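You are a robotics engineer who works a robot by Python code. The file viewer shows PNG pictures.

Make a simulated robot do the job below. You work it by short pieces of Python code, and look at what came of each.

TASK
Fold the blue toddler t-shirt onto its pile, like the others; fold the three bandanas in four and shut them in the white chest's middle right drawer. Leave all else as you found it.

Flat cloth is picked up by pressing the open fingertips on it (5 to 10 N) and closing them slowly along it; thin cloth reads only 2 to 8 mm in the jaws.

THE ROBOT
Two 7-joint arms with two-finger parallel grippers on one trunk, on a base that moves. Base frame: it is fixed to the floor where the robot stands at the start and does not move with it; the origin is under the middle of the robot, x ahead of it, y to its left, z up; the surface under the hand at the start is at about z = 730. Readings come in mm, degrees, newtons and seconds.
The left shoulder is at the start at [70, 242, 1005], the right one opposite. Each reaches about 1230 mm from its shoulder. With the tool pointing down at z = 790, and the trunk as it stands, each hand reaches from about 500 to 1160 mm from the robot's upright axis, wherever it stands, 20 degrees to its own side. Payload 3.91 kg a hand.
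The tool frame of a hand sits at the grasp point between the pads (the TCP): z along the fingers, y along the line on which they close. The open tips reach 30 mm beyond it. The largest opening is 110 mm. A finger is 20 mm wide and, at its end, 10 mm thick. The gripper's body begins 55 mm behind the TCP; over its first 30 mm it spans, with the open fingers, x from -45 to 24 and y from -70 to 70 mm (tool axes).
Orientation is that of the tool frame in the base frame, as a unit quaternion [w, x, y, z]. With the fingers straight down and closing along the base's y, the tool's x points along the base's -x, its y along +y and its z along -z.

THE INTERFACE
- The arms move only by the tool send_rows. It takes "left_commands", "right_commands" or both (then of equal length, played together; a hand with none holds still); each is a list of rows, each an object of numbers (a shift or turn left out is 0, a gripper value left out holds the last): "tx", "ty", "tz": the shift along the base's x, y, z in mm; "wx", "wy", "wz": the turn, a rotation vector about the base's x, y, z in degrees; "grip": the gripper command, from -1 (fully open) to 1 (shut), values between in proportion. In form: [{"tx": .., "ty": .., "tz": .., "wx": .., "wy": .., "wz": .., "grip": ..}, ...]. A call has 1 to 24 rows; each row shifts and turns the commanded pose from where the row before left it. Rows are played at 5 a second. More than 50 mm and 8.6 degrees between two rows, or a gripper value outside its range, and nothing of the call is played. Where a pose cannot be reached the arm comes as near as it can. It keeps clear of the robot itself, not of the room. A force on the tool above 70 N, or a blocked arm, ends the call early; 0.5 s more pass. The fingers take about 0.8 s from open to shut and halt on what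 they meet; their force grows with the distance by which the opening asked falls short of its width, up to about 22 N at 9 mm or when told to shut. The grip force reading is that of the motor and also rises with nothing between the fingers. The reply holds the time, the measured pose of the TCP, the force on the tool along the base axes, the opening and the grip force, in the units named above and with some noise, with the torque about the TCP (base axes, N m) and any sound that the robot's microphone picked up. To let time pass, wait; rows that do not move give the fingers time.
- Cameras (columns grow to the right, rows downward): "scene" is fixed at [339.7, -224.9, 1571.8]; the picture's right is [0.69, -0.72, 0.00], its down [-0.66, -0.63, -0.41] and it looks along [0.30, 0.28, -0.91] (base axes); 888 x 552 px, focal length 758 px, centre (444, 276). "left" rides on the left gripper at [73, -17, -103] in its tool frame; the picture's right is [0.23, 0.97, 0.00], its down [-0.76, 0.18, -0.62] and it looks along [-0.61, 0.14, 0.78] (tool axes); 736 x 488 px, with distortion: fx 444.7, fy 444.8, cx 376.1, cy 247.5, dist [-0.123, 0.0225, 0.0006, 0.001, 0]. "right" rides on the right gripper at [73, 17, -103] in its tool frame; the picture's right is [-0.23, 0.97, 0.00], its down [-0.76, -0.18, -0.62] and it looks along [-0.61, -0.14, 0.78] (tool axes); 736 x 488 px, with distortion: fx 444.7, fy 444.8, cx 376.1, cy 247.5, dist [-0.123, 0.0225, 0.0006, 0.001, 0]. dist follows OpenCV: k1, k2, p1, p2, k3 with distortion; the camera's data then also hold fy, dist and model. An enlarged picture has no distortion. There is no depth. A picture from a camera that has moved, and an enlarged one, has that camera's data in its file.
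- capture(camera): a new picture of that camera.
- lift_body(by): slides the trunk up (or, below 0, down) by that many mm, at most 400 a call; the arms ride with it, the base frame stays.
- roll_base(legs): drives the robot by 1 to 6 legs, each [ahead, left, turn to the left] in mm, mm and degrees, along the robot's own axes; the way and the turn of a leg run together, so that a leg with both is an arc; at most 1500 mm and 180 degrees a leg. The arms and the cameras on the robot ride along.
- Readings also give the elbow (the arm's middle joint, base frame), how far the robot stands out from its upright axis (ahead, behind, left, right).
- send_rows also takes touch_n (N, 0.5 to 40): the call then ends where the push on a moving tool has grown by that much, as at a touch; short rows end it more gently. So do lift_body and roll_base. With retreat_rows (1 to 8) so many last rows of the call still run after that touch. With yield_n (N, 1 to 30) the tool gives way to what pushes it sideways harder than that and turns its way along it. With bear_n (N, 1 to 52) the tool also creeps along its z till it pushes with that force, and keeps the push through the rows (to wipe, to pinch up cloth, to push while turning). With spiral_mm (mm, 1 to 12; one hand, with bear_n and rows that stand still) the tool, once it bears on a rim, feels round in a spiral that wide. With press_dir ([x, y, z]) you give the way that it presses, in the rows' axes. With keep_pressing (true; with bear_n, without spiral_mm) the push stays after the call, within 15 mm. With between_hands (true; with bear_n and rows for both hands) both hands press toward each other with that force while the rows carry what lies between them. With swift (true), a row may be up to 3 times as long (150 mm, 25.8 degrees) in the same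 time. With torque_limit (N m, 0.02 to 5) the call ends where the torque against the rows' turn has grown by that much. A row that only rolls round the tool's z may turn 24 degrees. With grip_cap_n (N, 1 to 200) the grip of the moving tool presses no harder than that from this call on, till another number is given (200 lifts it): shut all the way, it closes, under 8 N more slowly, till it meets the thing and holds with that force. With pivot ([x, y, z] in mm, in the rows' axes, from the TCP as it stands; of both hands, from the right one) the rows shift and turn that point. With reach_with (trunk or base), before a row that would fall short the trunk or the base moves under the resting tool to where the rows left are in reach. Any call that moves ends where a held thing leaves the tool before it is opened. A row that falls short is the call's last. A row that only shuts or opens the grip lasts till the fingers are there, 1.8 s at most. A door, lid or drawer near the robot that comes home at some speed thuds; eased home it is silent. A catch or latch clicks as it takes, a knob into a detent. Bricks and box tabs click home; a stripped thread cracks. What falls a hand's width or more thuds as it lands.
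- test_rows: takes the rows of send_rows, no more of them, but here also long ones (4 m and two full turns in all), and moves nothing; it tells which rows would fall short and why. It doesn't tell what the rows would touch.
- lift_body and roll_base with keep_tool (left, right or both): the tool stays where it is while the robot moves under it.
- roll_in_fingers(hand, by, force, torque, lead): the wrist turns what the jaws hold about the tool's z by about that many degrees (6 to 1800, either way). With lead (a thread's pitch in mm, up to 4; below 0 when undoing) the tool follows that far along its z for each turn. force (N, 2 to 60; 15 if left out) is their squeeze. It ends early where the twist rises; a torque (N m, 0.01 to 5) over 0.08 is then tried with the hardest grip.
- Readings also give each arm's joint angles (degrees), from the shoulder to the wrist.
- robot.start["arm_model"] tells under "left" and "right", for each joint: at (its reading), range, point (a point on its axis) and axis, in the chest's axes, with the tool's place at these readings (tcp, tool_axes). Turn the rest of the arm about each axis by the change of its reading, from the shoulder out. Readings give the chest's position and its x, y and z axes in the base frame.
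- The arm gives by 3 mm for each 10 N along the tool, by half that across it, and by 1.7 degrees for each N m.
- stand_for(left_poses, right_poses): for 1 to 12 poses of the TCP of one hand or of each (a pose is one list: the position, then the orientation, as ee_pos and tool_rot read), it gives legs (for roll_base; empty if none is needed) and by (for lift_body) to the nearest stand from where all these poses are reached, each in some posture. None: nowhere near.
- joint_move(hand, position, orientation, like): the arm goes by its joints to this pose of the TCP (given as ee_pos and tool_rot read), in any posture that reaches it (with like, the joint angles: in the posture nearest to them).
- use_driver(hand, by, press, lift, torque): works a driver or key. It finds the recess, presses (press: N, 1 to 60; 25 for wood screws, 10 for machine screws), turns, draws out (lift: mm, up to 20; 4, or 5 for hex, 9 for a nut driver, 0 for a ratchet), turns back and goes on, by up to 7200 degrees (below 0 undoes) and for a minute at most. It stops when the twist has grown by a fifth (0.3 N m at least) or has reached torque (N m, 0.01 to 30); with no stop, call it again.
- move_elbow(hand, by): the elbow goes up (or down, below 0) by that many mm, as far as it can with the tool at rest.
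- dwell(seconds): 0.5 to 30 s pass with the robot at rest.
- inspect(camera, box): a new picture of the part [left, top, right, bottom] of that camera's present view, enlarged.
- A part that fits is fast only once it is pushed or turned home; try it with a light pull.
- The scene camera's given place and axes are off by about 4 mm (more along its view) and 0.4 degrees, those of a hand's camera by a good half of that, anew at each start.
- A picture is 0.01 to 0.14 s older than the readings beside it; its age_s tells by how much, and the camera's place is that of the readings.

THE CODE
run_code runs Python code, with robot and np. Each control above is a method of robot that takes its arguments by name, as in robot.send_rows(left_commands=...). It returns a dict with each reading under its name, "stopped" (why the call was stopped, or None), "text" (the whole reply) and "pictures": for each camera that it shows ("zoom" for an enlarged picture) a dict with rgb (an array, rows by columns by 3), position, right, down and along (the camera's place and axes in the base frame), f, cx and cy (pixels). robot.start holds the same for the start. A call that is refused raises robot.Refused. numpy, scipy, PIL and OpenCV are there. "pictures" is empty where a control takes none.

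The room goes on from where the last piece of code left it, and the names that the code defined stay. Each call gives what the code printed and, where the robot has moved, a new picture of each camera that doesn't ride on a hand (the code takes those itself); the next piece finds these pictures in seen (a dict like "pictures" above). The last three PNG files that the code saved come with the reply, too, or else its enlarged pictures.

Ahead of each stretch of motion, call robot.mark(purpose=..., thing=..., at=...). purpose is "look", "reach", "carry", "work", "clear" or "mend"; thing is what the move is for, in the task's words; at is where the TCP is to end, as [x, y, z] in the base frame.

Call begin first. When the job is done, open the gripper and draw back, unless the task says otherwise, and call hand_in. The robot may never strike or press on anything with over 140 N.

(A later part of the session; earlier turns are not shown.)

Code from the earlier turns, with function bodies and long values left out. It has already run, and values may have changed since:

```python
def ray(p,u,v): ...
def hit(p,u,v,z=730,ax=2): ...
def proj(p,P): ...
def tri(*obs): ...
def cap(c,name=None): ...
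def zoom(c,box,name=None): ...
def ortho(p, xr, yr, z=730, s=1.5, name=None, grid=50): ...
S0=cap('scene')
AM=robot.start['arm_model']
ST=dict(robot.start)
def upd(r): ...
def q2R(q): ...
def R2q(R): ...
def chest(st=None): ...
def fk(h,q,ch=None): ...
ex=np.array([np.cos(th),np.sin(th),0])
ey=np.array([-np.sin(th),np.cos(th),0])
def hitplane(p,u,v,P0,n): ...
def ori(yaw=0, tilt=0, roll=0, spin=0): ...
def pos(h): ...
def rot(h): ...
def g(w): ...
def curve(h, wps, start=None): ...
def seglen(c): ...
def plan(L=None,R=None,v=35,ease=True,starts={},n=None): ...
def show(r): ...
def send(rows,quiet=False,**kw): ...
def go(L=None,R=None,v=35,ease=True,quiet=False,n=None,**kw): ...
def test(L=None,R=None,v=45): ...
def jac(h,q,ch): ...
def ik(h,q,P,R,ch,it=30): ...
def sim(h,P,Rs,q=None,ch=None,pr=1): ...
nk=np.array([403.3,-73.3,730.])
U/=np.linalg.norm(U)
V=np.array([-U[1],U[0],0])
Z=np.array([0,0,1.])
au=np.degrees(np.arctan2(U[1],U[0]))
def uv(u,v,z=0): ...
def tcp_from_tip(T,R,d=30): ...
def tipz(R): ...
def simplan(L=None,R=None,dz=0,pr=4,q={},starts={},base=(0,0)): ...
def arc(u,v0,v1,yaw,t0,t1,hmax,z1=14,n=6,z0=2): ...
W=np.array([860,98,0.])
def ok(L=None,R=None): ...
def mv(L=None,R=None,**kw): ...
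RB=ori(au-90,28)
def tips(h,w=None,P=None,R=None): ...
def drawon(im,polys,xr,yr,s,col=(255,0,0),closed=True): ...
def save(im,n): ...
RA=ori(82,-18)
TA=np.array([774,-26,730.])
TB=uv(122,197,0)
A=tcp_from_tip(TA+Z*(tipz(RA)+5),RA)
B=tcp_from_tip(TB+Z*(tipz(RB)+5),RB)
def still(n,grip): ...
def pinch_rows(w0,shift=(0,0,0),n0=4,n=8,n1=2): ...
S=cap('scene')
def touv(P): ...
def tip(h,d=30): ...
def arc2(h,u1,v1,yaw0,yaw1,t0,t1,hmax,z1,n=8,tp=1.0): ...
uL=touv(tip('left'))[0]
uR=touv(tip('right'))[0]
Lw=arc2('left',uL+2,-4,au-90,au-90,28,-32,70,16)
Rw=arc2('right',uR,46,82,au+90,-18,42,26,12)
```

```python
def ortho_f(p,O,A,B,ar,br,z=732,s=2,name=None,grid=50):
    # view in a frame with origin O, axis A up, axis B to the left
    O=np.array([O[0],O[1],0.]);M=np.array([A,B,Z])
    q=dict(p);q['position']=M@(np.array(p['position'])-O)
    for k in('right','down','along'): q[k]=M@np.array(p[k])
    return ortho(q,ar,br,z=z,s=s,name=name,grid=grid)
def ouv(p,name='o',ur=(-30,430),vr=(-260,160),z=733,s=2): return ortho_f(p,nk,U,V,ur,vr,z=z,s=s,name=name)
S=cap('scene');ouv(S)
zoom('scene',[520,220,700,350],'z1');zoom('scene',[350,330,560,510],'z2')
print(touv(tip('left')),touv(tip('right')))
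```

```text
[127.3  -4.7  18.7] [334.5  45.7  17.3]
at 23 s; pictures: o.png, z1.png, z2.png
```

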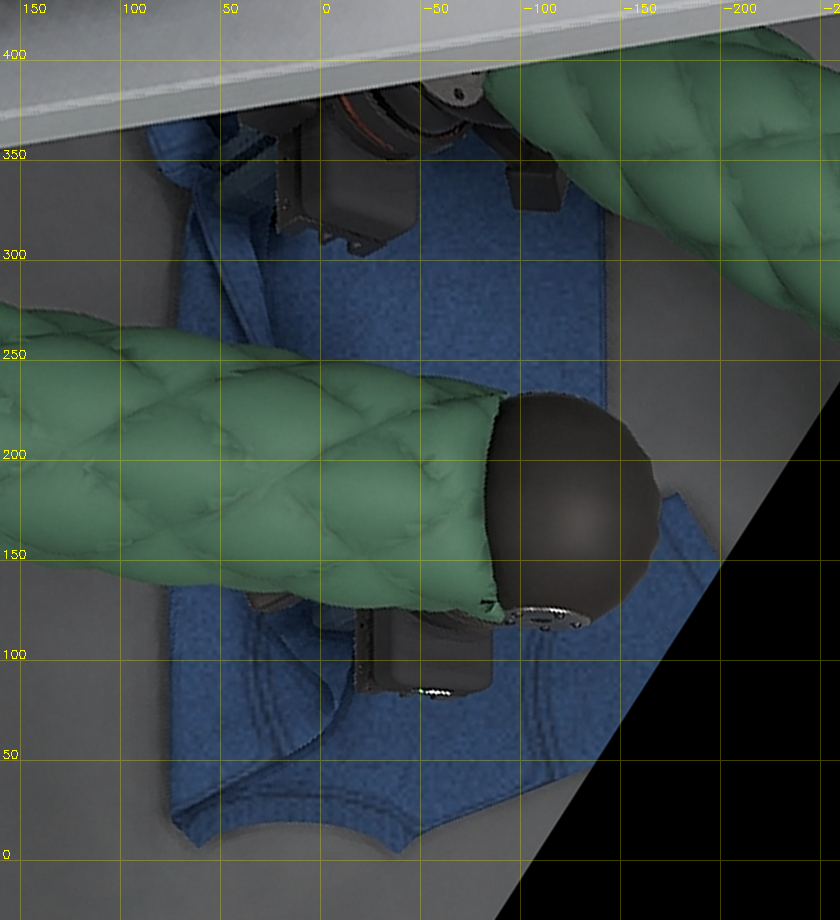

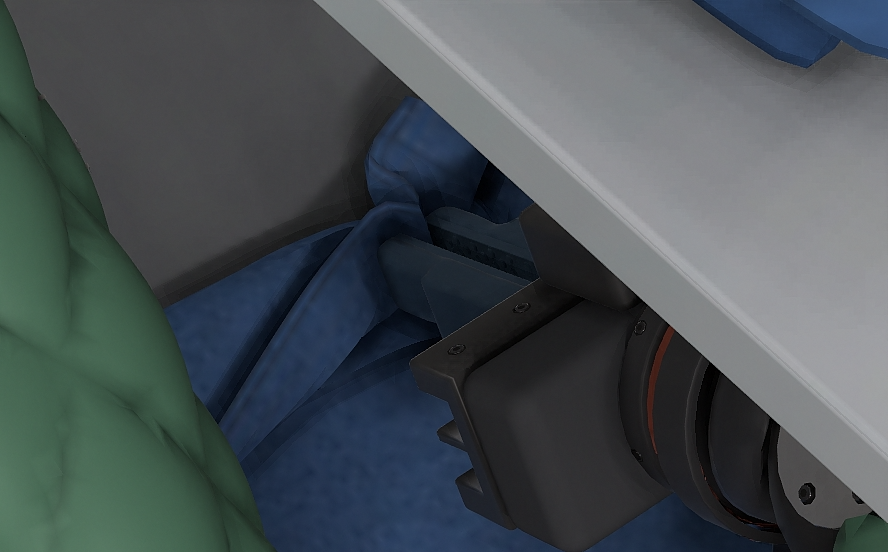

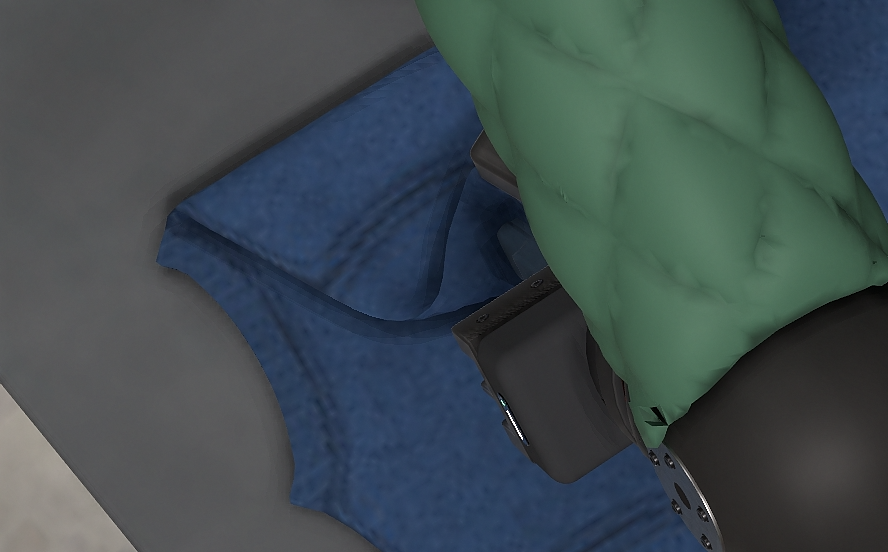

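```python
def at(u,v,z,R): return (tcp_from_tip(uv(u,v,z+tipz(R)),R),R)
Lw=[at(127,10,34,ori(au-90,-38)),at(127,24,24,ori(au-90,-43)),at(127,22,13,ori(au-90,-45))]
Rw=[at(335,58,24,ori(au+90,46)),at(335,70,20,ori(au+90,50)),at(335,66,12,ori(au+90,52))]
simplan(L=Lw,R=Rw,pr=3)
robot.mark(purpose='work',thing='blue toddler t-shirt',at=list(map(float,Lw[-1][0])))
r=mv(L=Lw,R=Rw,n=7)
S=cap('scene');ouv(S);L4=cap('left','l');R4=cap('right','r')
```

```text
l 0 [ 522.1 -123.5  774.1] q [  75    2 -115  102   71 -101    3] e0.1 elb [ 593.  229. 1131.] wr [ 492. -222.  940.]
l 3 [527.5 -99.8 783.1] q [  77    1 -118  101   73 -109    4] e0.0 elb [ 596.  213. 1144.] wr [ 491. -226.  927.]
l 4 [ 526.9 -102.5  771.3] q [  76   -1 -119   99   73 -109    4] e0.0 elb [ 593.  201. 1137.] wr [ 489. -233.  911.]
r 0 [ 734.6 -127.5  769.5] q [ 33  42 -53 100  77 -55 -40] e0.1 elb [ 324. -582.  942.] wr [ 700. -252.  915.]
r 3 [ 739.9 -106.7  777.1] q [ 31  40 -51  99  81 -50 -45] e0.0 elb [ 317. -570.  926.] wr [ 700. -248.  904.]
r 4 [ 738.8 -111.2  768.3] q [ 30  40 -50  98  84 -49 -48] e0.0 elb [ 309. -571.  921.] wr [ 697. -257.  890.]
t 25.9 stopped: None
  left [526.6, -100.4, 771.8] F [0.1, -0.6, 0.7] w 3.2 gf 22.0 elb [597.6, 179.9, 1180.4] q [81, -3, -125, 99, 78, -103, 6]
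  right [739.0, -111.1, 765.9] F [0.0, -0.4, 0.2] w 5.5 gf 3.5 elb [308.9, -567.1, 921.5] q [30, 40, -50, 98, 83, -49, -48]
  chest [11.7, -3.9, 1283.5] base [0.3, 1.3, -0.1]
at 26 s; pictures: scene, o.png, l.png, r.png
```

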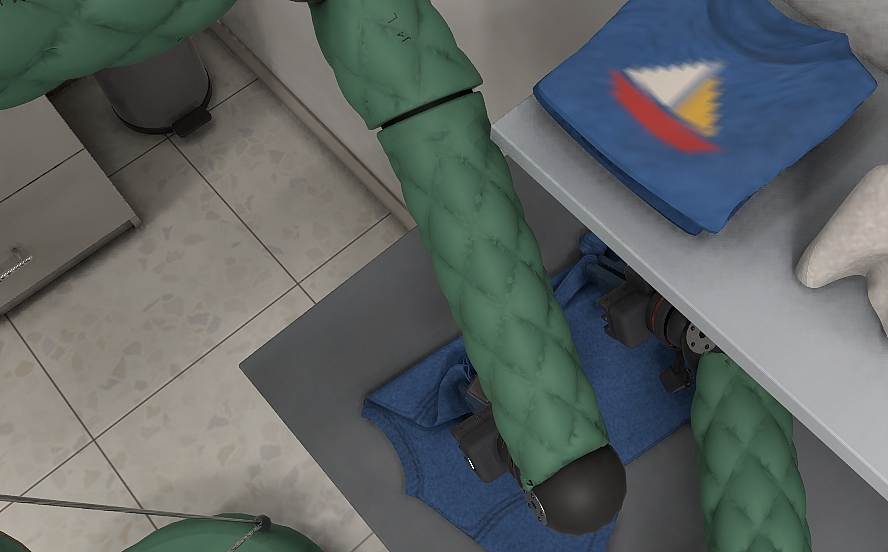

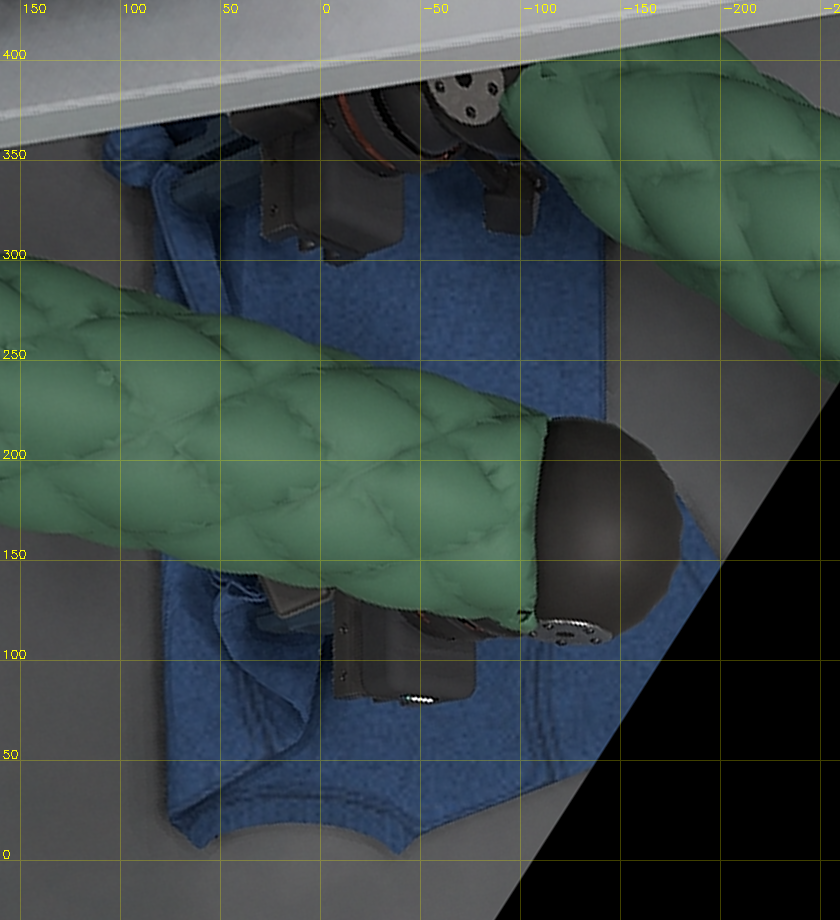

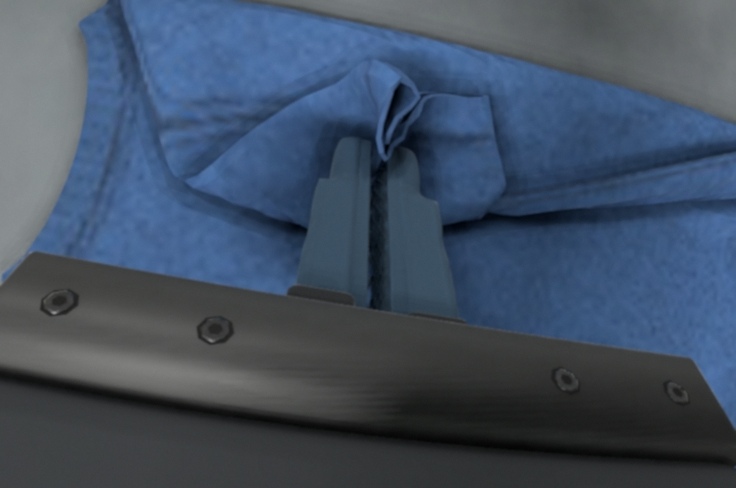

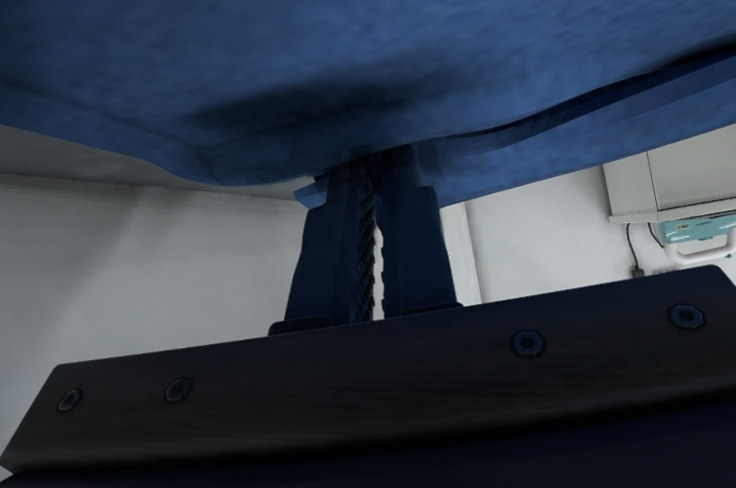

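```python
RL=ori(au-90,-45);RR=ori(au+90,52)
robot.mark(purpose='clear',thing='blue toddler t-shirt',at=list(map(float,at(127,-50,45,RL)[0])))
r=go(L=[at(127,16,9,RL)+(g(10),)],R=[at(335,54,9,RR)+(g(11),)],n=3,quiet=True)
r=go(L=[at(127,-15,9,RL)+(g(12),),at(127,-40,14,RL)+(g(30),),at(127,-55,45,ori(au-90,-35))+(g(36),)],R=[at(335,25,9,RR)+(g(13),),at(335,5,14,RR)+(g(30),),at(330,-20,45,ori(au+90,40))+(g(36),)],n=9)
S=cap('scene');ouv(S);L4=cap('left','l');R4=cap('right','r')
```

```text
t 29.3 stopped: stopped in row 4 (left hand): the arm was blocked (forearm on something outside); the commanded pose is now the measured one
  left [521.0, -130.5, 765.5] F [0.0, 0.7, 0.3] w 29.3 gf 0.1 elb [587.7, 169.4, 1147.1] q [77, -5, -121, 96, 76, -107, 5]
  right [729.3, -149.6, 768.6] F [0.2, 0.2, 0.3] w 29.3 gf 0.1 elb [287.3, -593.4, 932.1] q [28, 44, -48, 99, 87, -48, -52]
  chest [12.0, -3.2, 1283.7] base [-1.1, 3.1, 0.2]
at 29 s; hardest press of base, trunk or arm so far: 55 N; pictures: scene, o.png, l.png, r.png
```

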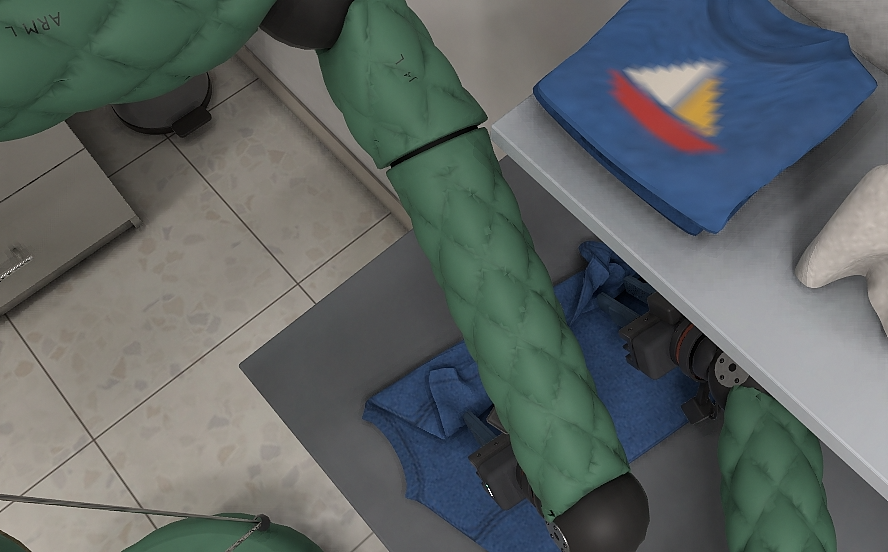

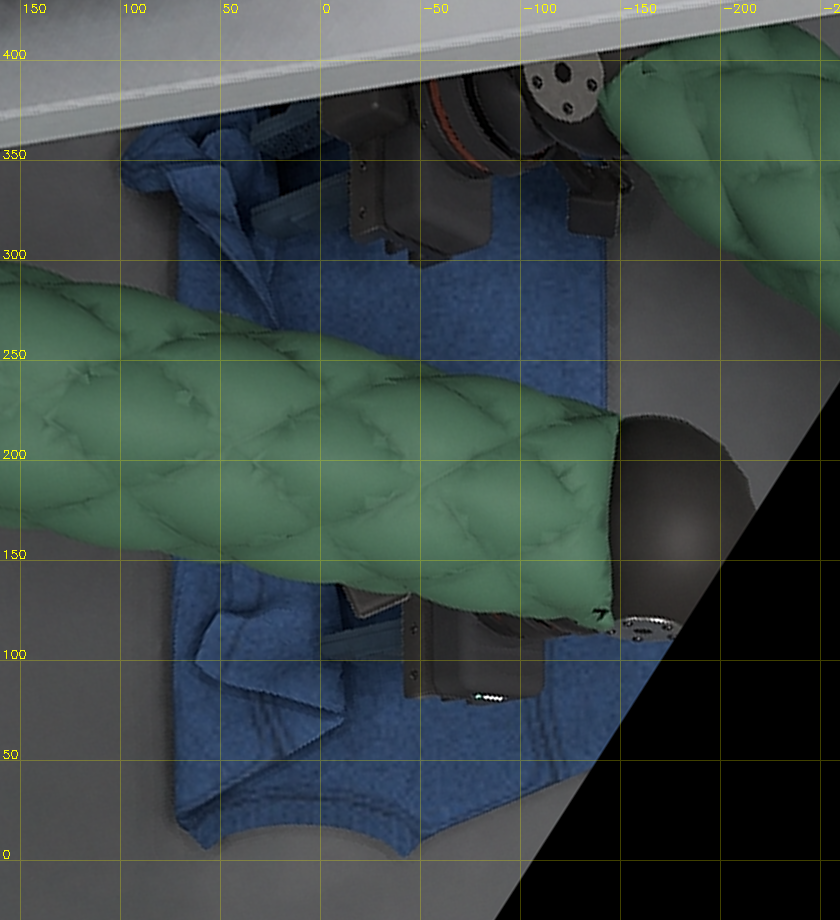

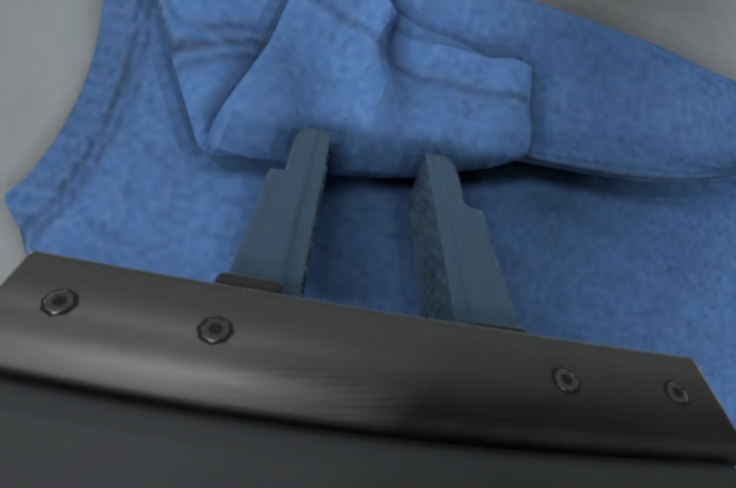

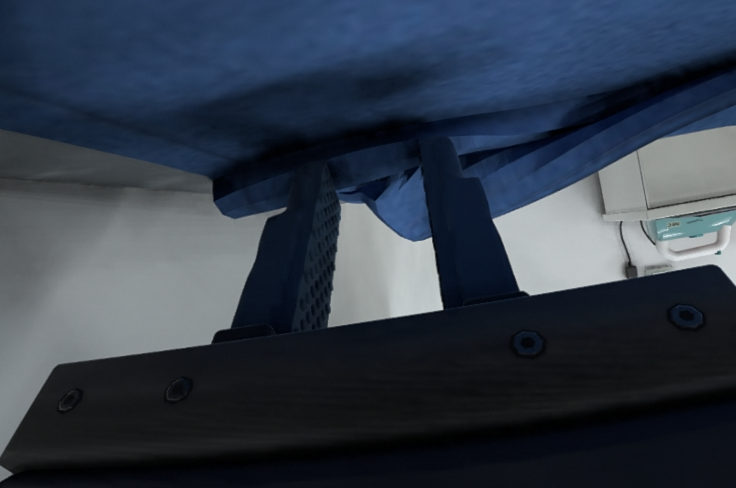

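```python
import time
def room(P): # room coordinates: a toward wall (wall at 0), b to the left (table's left edge at 0)
    d=np.atleast_2d(P)-W;return np.stack([d@ex,d@ey,d[:,2]],-1)
def unroom(a,b,z): return W+ex*a+ey*b+Z*z
print(room([hit(S0,491,126,z=1117),hit(S0,888,470,z=1117),hit(S0,239,365),[304,-683,730],[452,879,0]]))
BOX={'shelf':([-255,-1250,1092],[0,-145,1119]),'pile':([-235,-330,1119],[0,-150,1146]),'stuff':([-240,-1100,1119],[0,-360,1200]),'wall':([0,-3000,0],[100,3000,2500]),
 'table':([-495,-825,690],[0,-5,730]),'heaps':([-480,-815,730],[0,-640,800]),'green':([-610,-1750,0],[0,-825,740]),'toy':([-620,-1550,740],[-280,-1120,900])}
def bdist(Q,b):
    lo,hi=np.array(b[0]),np.array(b[1]);d=np.maximum(lo-Q,Q-hi)
    return np.linalg.norm(np.maximum(d,0),axis=1)+np.minimum(d.max(1),0)
def spheres(h,pts,P,R,hand=True):
    S_=[];t=np.linspace(0,1,12)[:,None]
    S_+= [(p,80,'upper') for p in pts[1]+(pts[3]-pts[1])*t]
    S_+= [(p,72,'fore1') for p in pts[3]+(pts[4]-pts[3])*t[::3]]+[(pts[4],70,'fore1')]
    S_+= [(p,68-14*k[0],'fore2') for p,k in zip(pts[4]+(pts[5]-pts[4])*t,t)]
    S_+=[(pts[5],54,'wrist'),(P-R[:,2]*135,45,'neck')]
    if hand:
        sg=-1 if h=='left' else 1
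        S_+=[(P+R@np.array([73,17*sg,-103]),22,'cam')]
        S_+=[(P+R@np.array([x,y,z]),2,'body') for x,y in((-45,0),(24,-64),(24,64),(-25,-64),(-25,64),(-45,20),(-45,-20)) for z in(-55,-105)]
    return S_
def ik2(h,q,P,R,ch,soft=12):
    q,e,pts=ik(h,q,P,R,ch);lo,hi=np.array(AM[h]['range']).T
    def cost(q): return (np.maximum(0,q-(hi-soft))**2+np.maximum(0,lo+soft-q)**2)[[0,1,2,4,5,6]].sum()
    for _ in range(3):
        if cost(q)<.5: break
        J=jac(h,q,ch)[3];n=np.linalg.svd(J)[2][-1];best=None
        for s in(-3,3):
            q2,e2,p2=ik(h,np.clip(q+n*s,lo+1,hi-1),P,R,ch)
            if e2<=max(e,.5) and cost(q2)<cost(q)-.3: best=(q2,e2,p2)
        if best is None: break
        q,e,pts=best
    return q,e,pts
def clear(L=None,R=None,lim=25,q0={},starts={},ch=None,skip=(),pr=True):
    plan(L,R,starts=starts);ch=ch or chest();worst=1e9;ends={};SP={}
    for h,(Ps,Rs) in plan.poses.items():
        res={}
        for f in(ik,ik2):
            q=np.array(q0.get(h,ST[h+'_joint angles']),float);emax=0;sp=[]
            for i,(P,Rm) in enumerate(zip(Ps,Rs)):
                q,e,pts=f(h,q,P,Rm,ch);emax=max(emax,e if i else 0)
                s=spheres(h,pts,P,Rm);C=np.array([x[0] for x in s]);Q=room(C);rad=np.array([x[1] for x in s]);sp.append((C,rad))
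                for n,b in BOX.items():
                    if n in skip: continue
                    d=bdist(Q,b)-rad;k=d.argmin()
                    if d[k]<res.get(n,(1e9,))[0]: res[n]=(round(d[k]),s[k][2],i)
        SP[h]=sp;ends[h]=q
        worst=min(worst,min(v[0] for v in res.values()))
        if pr: print(h,'N',len(Ps)-1,'err %.1f'%emax,'q',q.round().astype(int),'elb',pts[3].round(),{k:v for k,v in res.items() if v[0]<60})
    for h in('left','right'):
        if h not in SP:
            pts=jac(h,ST[h+'_joint angles'],ch)[0];s=spheres(h,pts,pos(h),rot(h));SP[h]=[(np.array([x[0] for x in s]),np.array([x[1] for x in s]))]*len(next(iter(SP.values())))
    dd=[(np.linalg.norm(a[0][:,None]-b[0][None],axis=2)-a[1][:,None]-b[1][None]).min() for a,b in zip(SP['left'],SP['right'])]
    if pr: print(' arm-arm',round(min(dd)),'at',int(np.argmin(dd)))
    clear.q=ends
    return worst
Lw=[at(125,-15,30,ori(au-90,-32))+(g(36),),at(110,40,75,ori(au-90,0))+(g(36),),at(110,110,90,ori(au-90,15))+(g(36),)]
Rw=[at(330,5,35,ori(au+90,40))+(g(36),),at(330,-10,70,ori(au+90,15))+(g(36),)]
clear(L=[(pos('left')+Z,None)]);clear(Lw,Rw)
```

```text
[[-253.1 -145.  1117. ]
 [-245.9 -478.7 1117. ]
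 [-493.4   -7.4  730. ]
 [-493.  -822.2  730. ]
 [-468.   746.6    0. ]]
left N 1 err 0.0 q [  81   -7 -125   96   81 -102    6] elb [ 595.  143. 1180.] {'shelf': (-36, 'fore2', 1), 'pile': (-10, 'fore1', 1), 'table': (41, 'body', 0)}
 arm-arm 43 at 0
left N 11 err 0.1 q [  81   36 -111  123   73  -58  -14] elb [ 521.  536. 1204.] {'shelf': (-37, 'fore2', 1), 'pile': (-10, 'fore1', 0), 'table': (41, 'body', 0)}
right N 11 err 0.0 q [ 45  44 -60 107  65 -80 -24] elb [ 377. -596. 1005.] {'shelf': (18, 'fore2', 11), 'pile': (45, 'fore2', 11), 'stuff': (46, 'fore2', 11), 'wall': (50, 'body', 0), 'table': (22, 'cam', 0), 'heaps': (33, 'fore1', 0)}
 arm-arm 44 at 0
at 29 s; hardest press of base, trunk or arm so far: 55 N; pictures: none, as the robot has not moved
```

```python
def now():
    for h in('left','right'):
        pts=jac(h,ST[h+'_joint angles'],chest())[0];s=spheres(h,pts,pos(h),rot(h));Q=room(np.array([x[0] for x in s]));rad=np.array([x[1] for x in s]);o={}
        for n,b in BOX.items():
            d=bdist(Q,b)-rad;k=d.argmin()
            if d[k]<70:o[n]=(round(d[k]),s[k][2])
        print(h,o)
now()
Lw=[at(118,-5,30,ori(au-90,-28))+(g(36),),at(110,50,75,ori(au-90,0))+(g(36),),at(110,110,90,ori(au-90,15))+(g(36),)]
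Rw=[at(330,5,35,ori(au+90,40))+(g(36),),at(330,-10,65,ori(au+90,18))+(g(36),)]
robot.mark(purpose='clear',thing='blue toddler t-shirt',at=list(map(float,Lw[-1][0])))
r=mv(L=Lw,R=Rw,v=30);now()
S=cap('scene');ouv(S);L4=cap('left','l');R4=cap('right','r')
```

```text
left {'shelf': (-11, 'fore2'), 'pile': (18, 'fore1'), 'table': (41, 'body')}
right {'wall': (50, 'body'), 'table': (22, 'cam'), 'heaps': (33, 'fore1')}
t 32.5 stopped: None
  left [537.7, 18.0, 851.4] F [0.5, -0.1, 0.4] w 36.6 gf 0.0 elb [504.7, 546.7, 1181.0] q [78, 38, -107, 124, 72, -61, -15]
  right [720.4, -169.4, 824.5] F [0.7, 0.0, -0.1] w 36.5 gf 0.0 elb [363.5, -598.5, 1002.2] q [43, 45, -59, 106, 66, -77, -25]
  chest [12.7, 0.4, 1284.9] base [-1.3, 3.3, 0.2]
left {'shelf': (65, 'fore2')}
right {'shelf': (24, 'fore2'), 'pile': (52, 'fore2'), 'stuff': (52, 'fore2'), 'wall': (51, 'body')}
at 32 s; hardest press of base, trunk or arm so far: 55 N; pictures: scene, o.png, l.png, r.png
```

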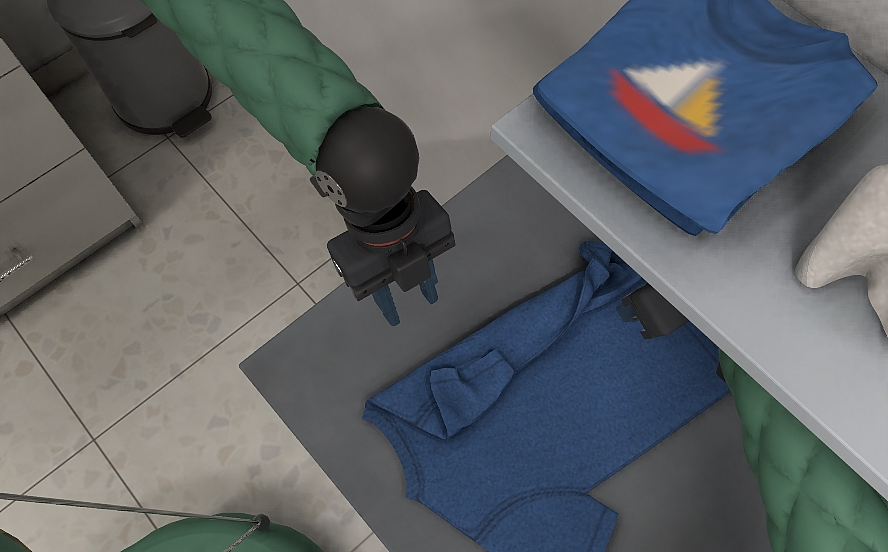

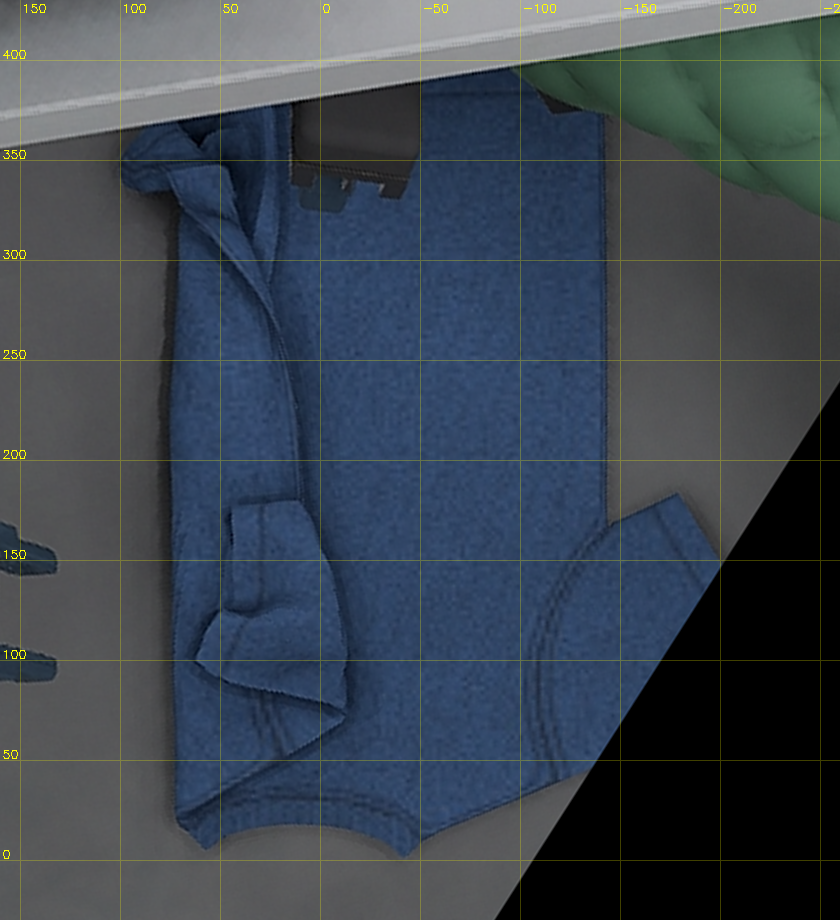

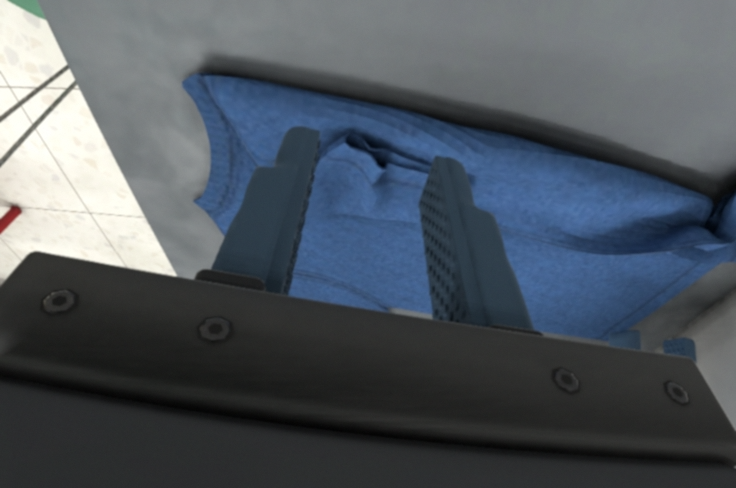

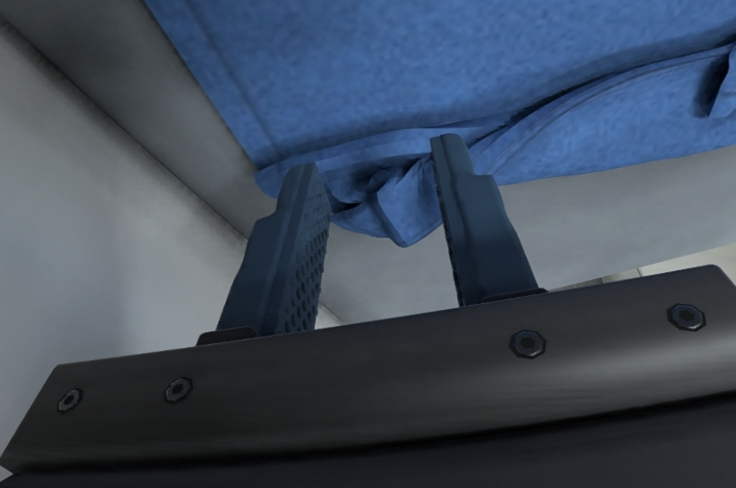

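```python
Zs=zoom('scene',[550,220,670,320],'z1');Zr=zoom('right',[230,100,530,280],'z2');Zs2=zoom('scene',[400,330,540,450],'z3')
print(touv(tri((S,583,243),(R4,403,246))[0]),tri((S,583,243),(R4,403,246))[1])
print(touv(tri((S,433,370),(L4,352,134))[0]),tri((S,433,370),(L4,352,134))[1])
```

```text
[333.   90.2  31.8] [0.1, 0.1]
[101.4  59.9   9.1] [0.1, 0.1]
at 32 s; hardest press of base, trunk or arm so far: 55 N; pictures: z1.png, z2.png, z3.png
```

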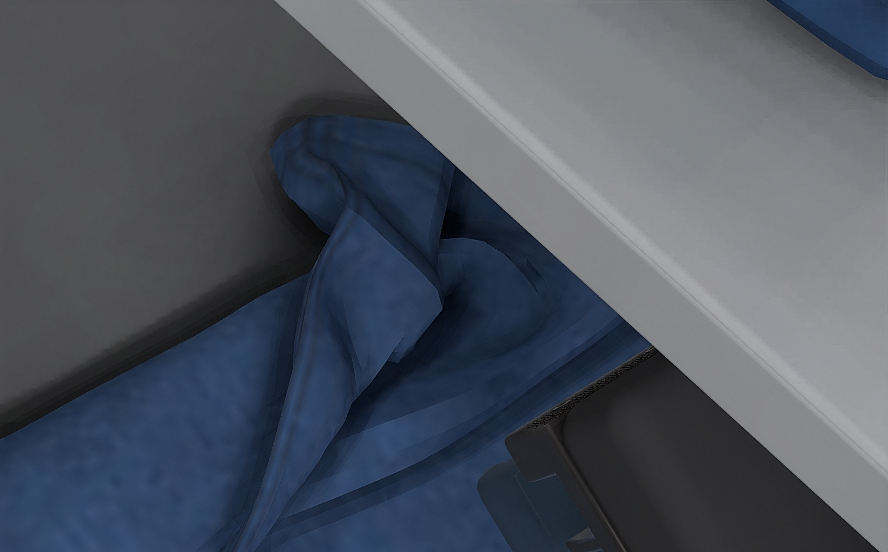

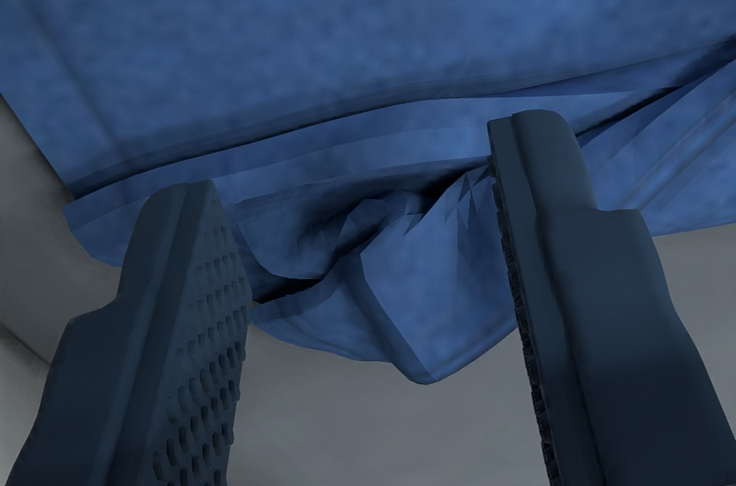

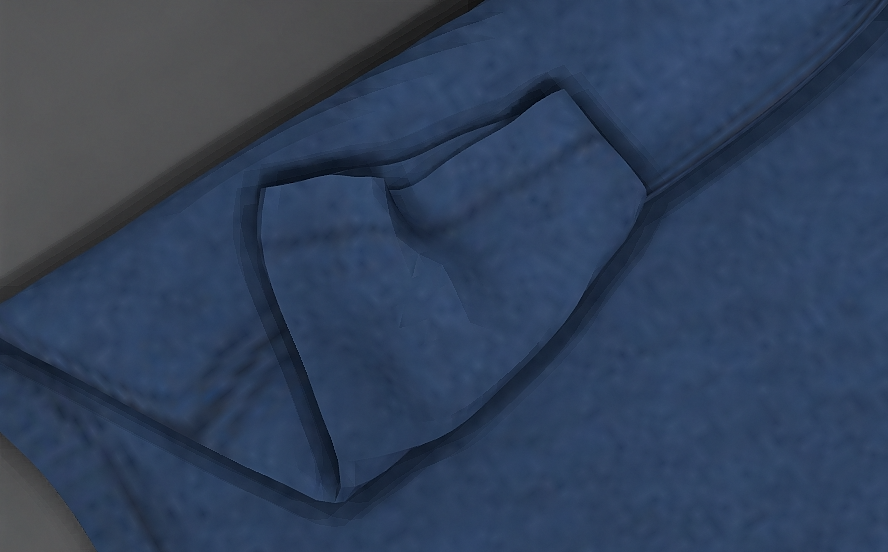

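```python
Rw=[at(334,50,62,ori(au+90,10))+(g(34),),at(336,84,50,ori(au+90,0))+(g(34),)]
clear(R=Rw)
robot.mark(purpose='mend',thing='blue toddler t-shirt',at=list(map(float,Rw[-1][0])))
r=mv(R=Rw,v=30);now()
R5=cap('right','r');Zr2=zoom('right',[200,0,560,280],'z2')
```

```text
right N 5 err 0.0 q [ 51  31 -68  97  58 -93 -17] elb [ 462. -485.  995.] {'shelf': (23, 'fore2', 3), 'pile': (50, 'fore2', 3), 'stuff': (54, 'fore2', 1), 'wall': (28, 'body', 5)}
 arm-arm 95 at 5
t 34.1 stopped: None
  left [536.6, 19.5, 852.9] F [0.4, -0.4, -0.6] w 36.6 gf 0.2 elb [504.7, 546.7, 1181.0] q [78, 38, -107, 124, 72, -61, -15]
  right [749.0, -70.5, 810.4] F [-0.1, -0.3, -0.6] w 34.0 gf 0.0 elb [454.6, -486.7, 997.1] q [51, 31, -68, 98, 57, -94, -17]
  chest [12.2, 1.0, 1284.4] base [-1.3, 3.3, 0.2]
left {'shelf': (66, 'wrist')}
right {'shelf': (31, 'fore2'), 'pile': (58, 'fore2'), 'stuff': (63, 'fore2'), 'wall': (29, 'body')}
at 34 s; hardest press of base, trunk or arm so far: 55 N; pictures: scene, r.png, z2.png
```

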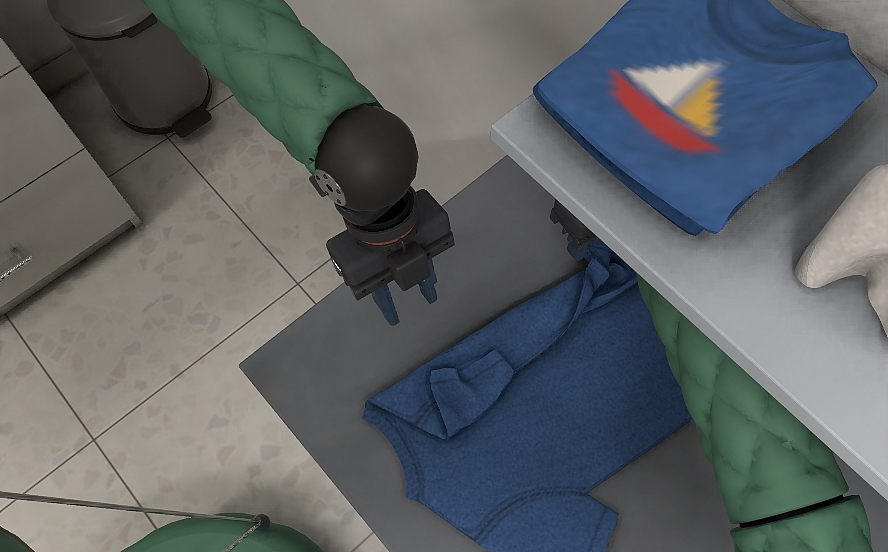

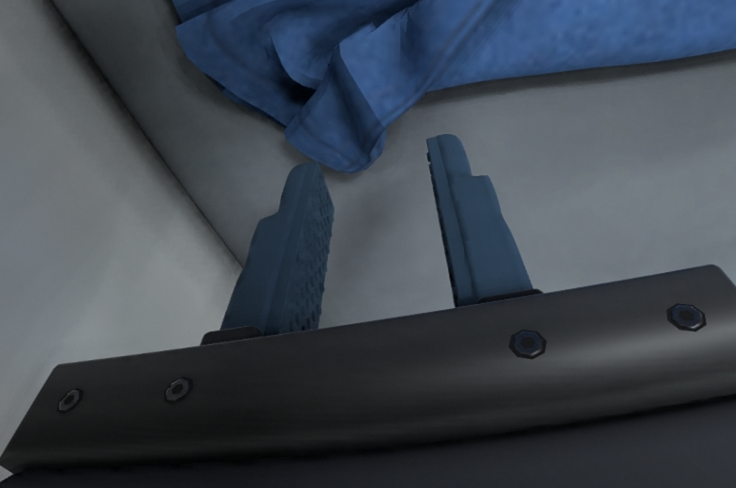

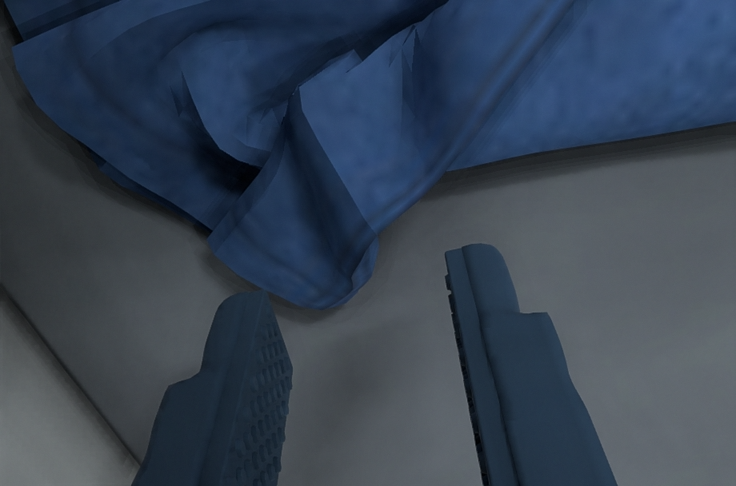

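```python
def T(*o):
    X,e=tri(*o);return touv(X),e
print('apex',T((Zs,350,205),(Zr,430,383),(Zr2,372,232)))
print('ridge in',T((Zs,440,290),(Zr,360,252),(Zr2,298,88)))
print('tip',T((Zs,275,150),(Zr2,345,302)))
print('tip2',T((Zs,310,117),(Zr2,300,307)))
print('hem pt',T((Zr,250,322),(Zr2,208,240)))
print('fold end',T((Zr,64,207),(Zr2,14,50)))
ortho_f(R5,nk,U,V,(290,430),(0,140),z=742,s=5,name='o',grid=20)
```

```text
apex (array([327.9,  67.2,  46.9]), [3.5, 1.6, 2.3])
ridge in (array([337.7,  44.3,  28.3]), [1.0, 0.3, 0.9])
tip (array([340.7, 100.1,   6.1]), [4.8, 4.8])
tip2 (array([354.9, 103.6,  -0.8]), [3.8, 3.8])
hem pt (array([370.7,  76.1,  15.2]), [0.1, 0.1])
fold end (array([395.3,  27.7,  15. ]), [0.4, 0.4])
at 34 s; hardest press of base, trunk or arm so far: 55 N; pictures: o.png
```

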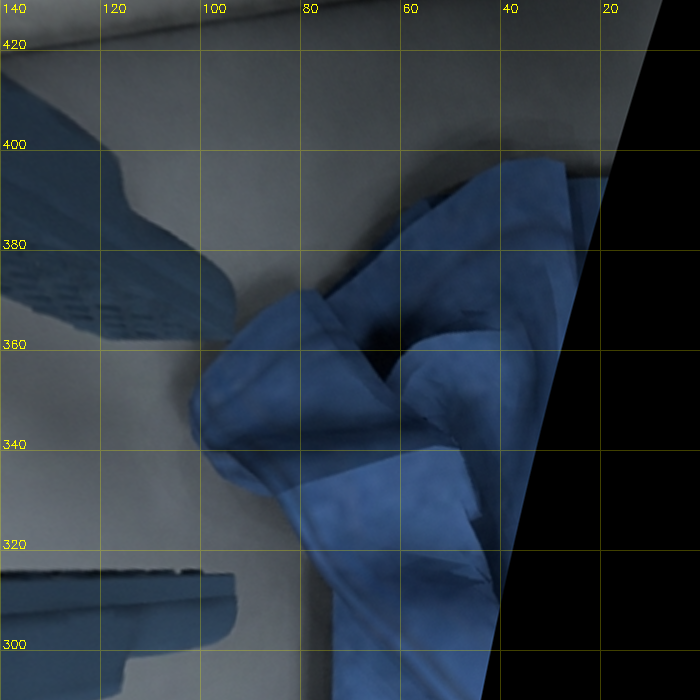

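```python
RR=ori(au+90,-10)
Rw=[at(360,88,32,RR)+(g(30),),at(362,87,6,RR)+(g(30),)]
clear(R=Rw)
robot.mark(purpose='mend',thing='blue toddler t-shirt',at=list(map(float,Rw[-1][0])))
r=mv(R=Rw,v=18,quiet=True)
r=send(dict(right_commands=pinch_rows(30,-U*6,n0=3,n=6,n1=3)),bear_n=6,press_dir=[0,0,-1])
print(touv(tip('right')))
R5=cap('right','r')
```

```text
right N 4 err 0.0 q [ 53  26 -73  88  54 -98 -19] elb [ 485. -441.  995.] {'shelf': (29, 'fore1', 2), 'stuff': (58, 'fore1', 2), 'wall': (-2, 'body', 4)}
 arm-arm 95 at 0
t 39.1 stopped: None
  left [536.7, 19.8, 852.7] F [0.6, 0.4, 0.0] w 36.6 gf 0.1 elb [504.7, 546.7, 1181.0] q [78, 38, -107, 124, 72, -61, -15]
  right [771.8, -69.2, 764.0] F [1.6, -0.3, 4.5] w 2.7 gf 22.2 elb [482.2, -444.3, 993.7] q [54, 26, -73, 88, 54, -98, -18]
  chest [11.9, 1.3, 1284.0] base [-1.3, 3.3, 0.2]
[357.   85.6   4.5]
at 39 s; hardest press of base, trunk or arm so far: 55 N; pictures: scene, r.png
```

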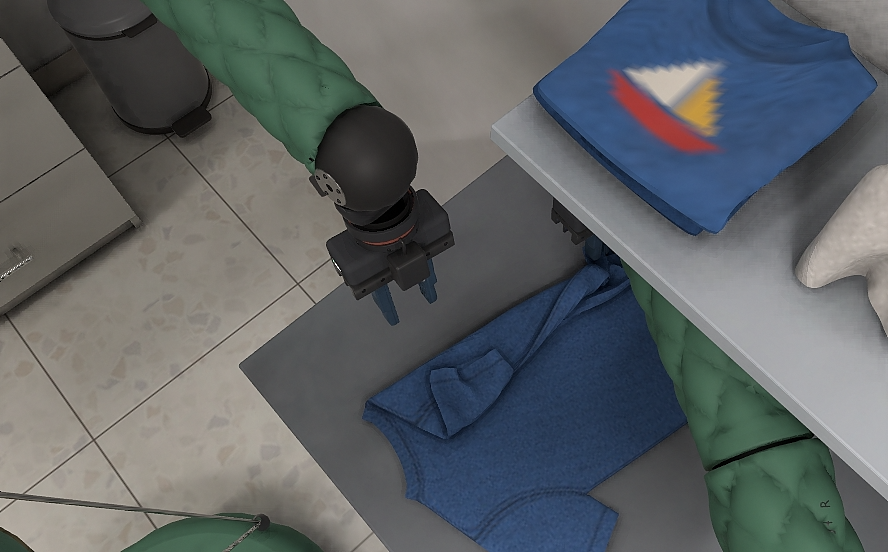

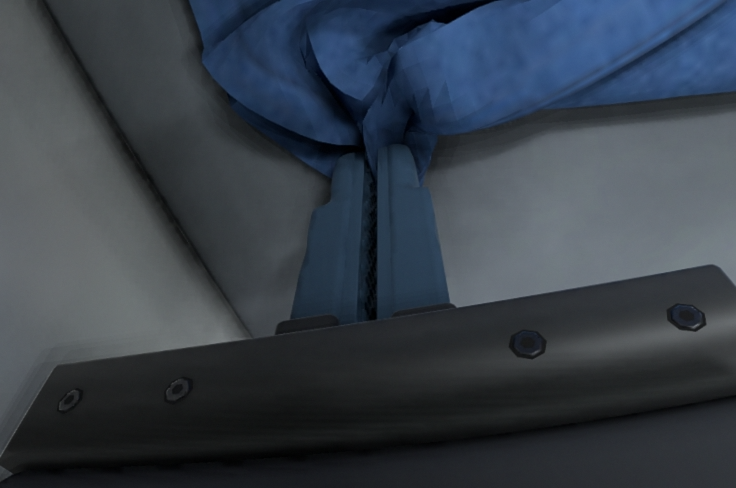

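```python
def tipz(R): return abs(R[2,0])*10+abs(R[2,1])*12
Rw=[at(362,78,35,ori(au+90,-2,-8)),at(372,50,48,ori(au+90,15,-16)),at(380,18,34,ori(au+90,33,-22)),at(384,2,10,ori(au+90,46,-24))]
w=clear(R=Rw)
if w>3:
    robot.mark(purpose='mend',thing='blue toddler t-shirt',at=list(map(float,Rw[-1][0])))
    r=mv(R=Rw,v=28);S=cap('scene');ouv(S);R5=cap('right','r');L5=cap('left','l')
```

```text
right N 12 err 0.1 q [ 37  50 -63 101  69 -31 -49] elb [ 313. -633.  999.] {'shelf': (35, 'fore1', 3), 'wall': (2, 'body', 0), 'table': (29, 'cam', 12)}
 arm-arm 105 at 3
at 39 s; hardest press of base, trunk or arm so far: 55 N; pictures: none, as the robot has not moved
```

```python
robot.mark(purpose='mend',thing='blue toddler t-shirt',at=list(map(float,Rw[-1][0])))
r=mv(R=Rw,v=28);S=cap('scene');ouv(S);R5=cap('right','r');L5=cap('left','l')
```

```text
t 43.1 stopped: None
  left [537.2, 17.0, 853.0] F [-0.3, 0.3, 0.5] w 36.6 gf 0.0 elb [504.7, 546.7, 1181.0] q [78, 38, -107, 124, 72, -61, -15]
  right [763.2, -179.4, 767.7] F [-0.5, -0.5, 0.7] w 2.7 gf 22.3 elb [308.8, -630.2, 993.6] q [36, 50, -62, 101, 68, -31, -48]
  chest [10.3, -0.7, 1284.2] base [-1.3, 3.3, 0.2]
at 43 s; hardest press of base, trunk or arm so far: 55 N; pictures: scene, o.png, r.png, l.png
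```

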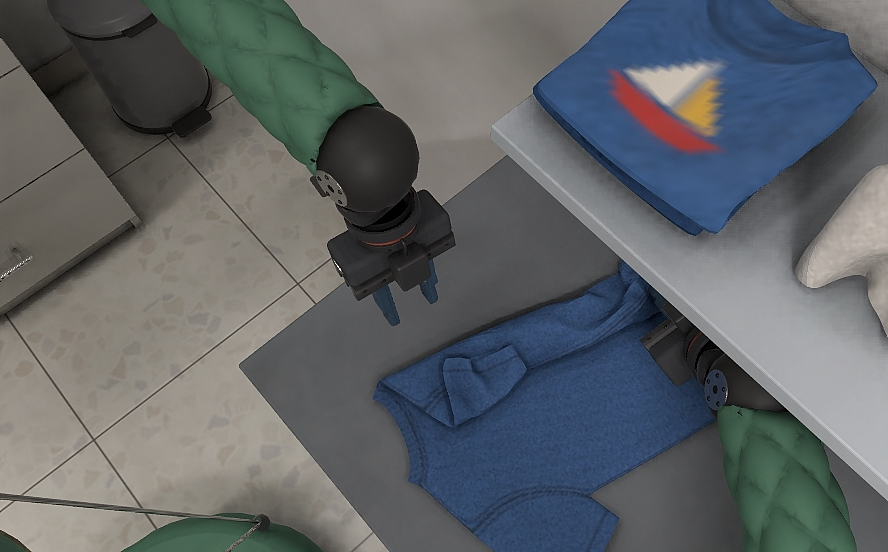

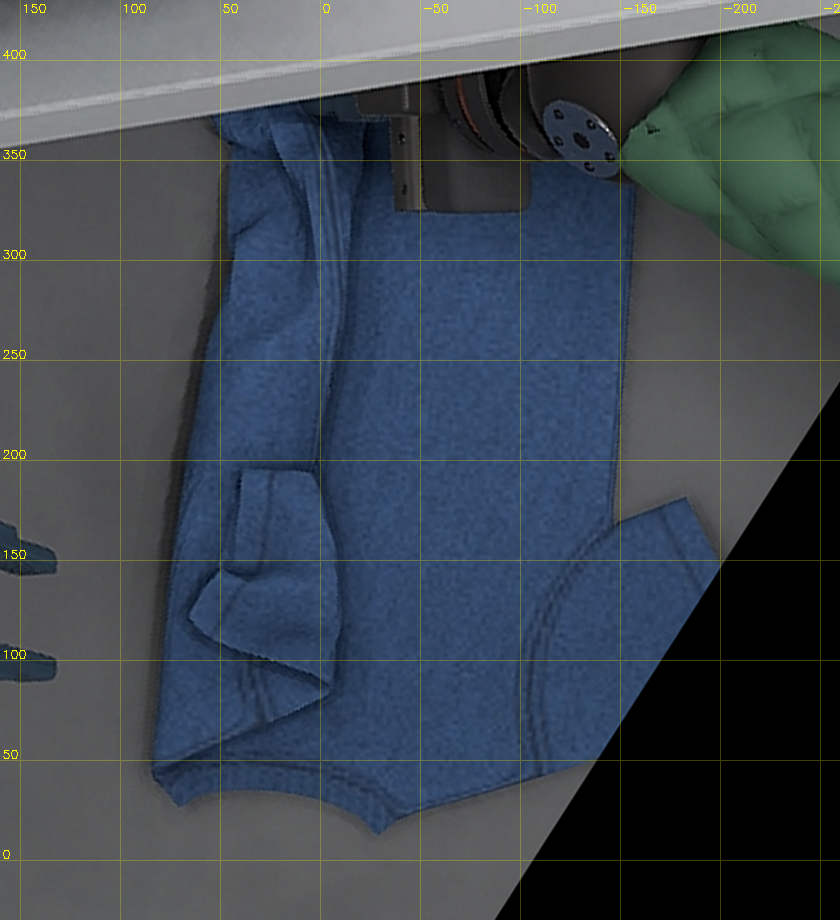

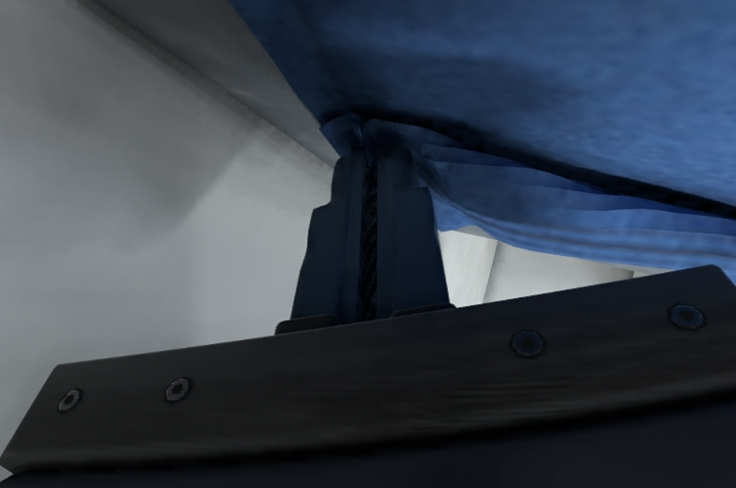

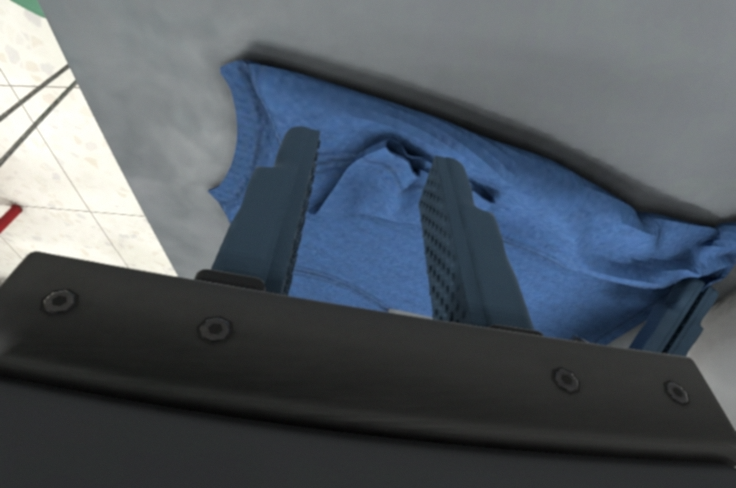

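```python
Zs=zoom('scene',[540,230,700,350],'z1');Zl=zoom('left',[520,160,736,330],'z2');Zs2=zoom('scene',[400,310,560,440],'z3')
```

```text
at 43 s; hardest press of base, trunk or arm so far: 55 N; pictures: z1.png, z2.png, z3.png
```

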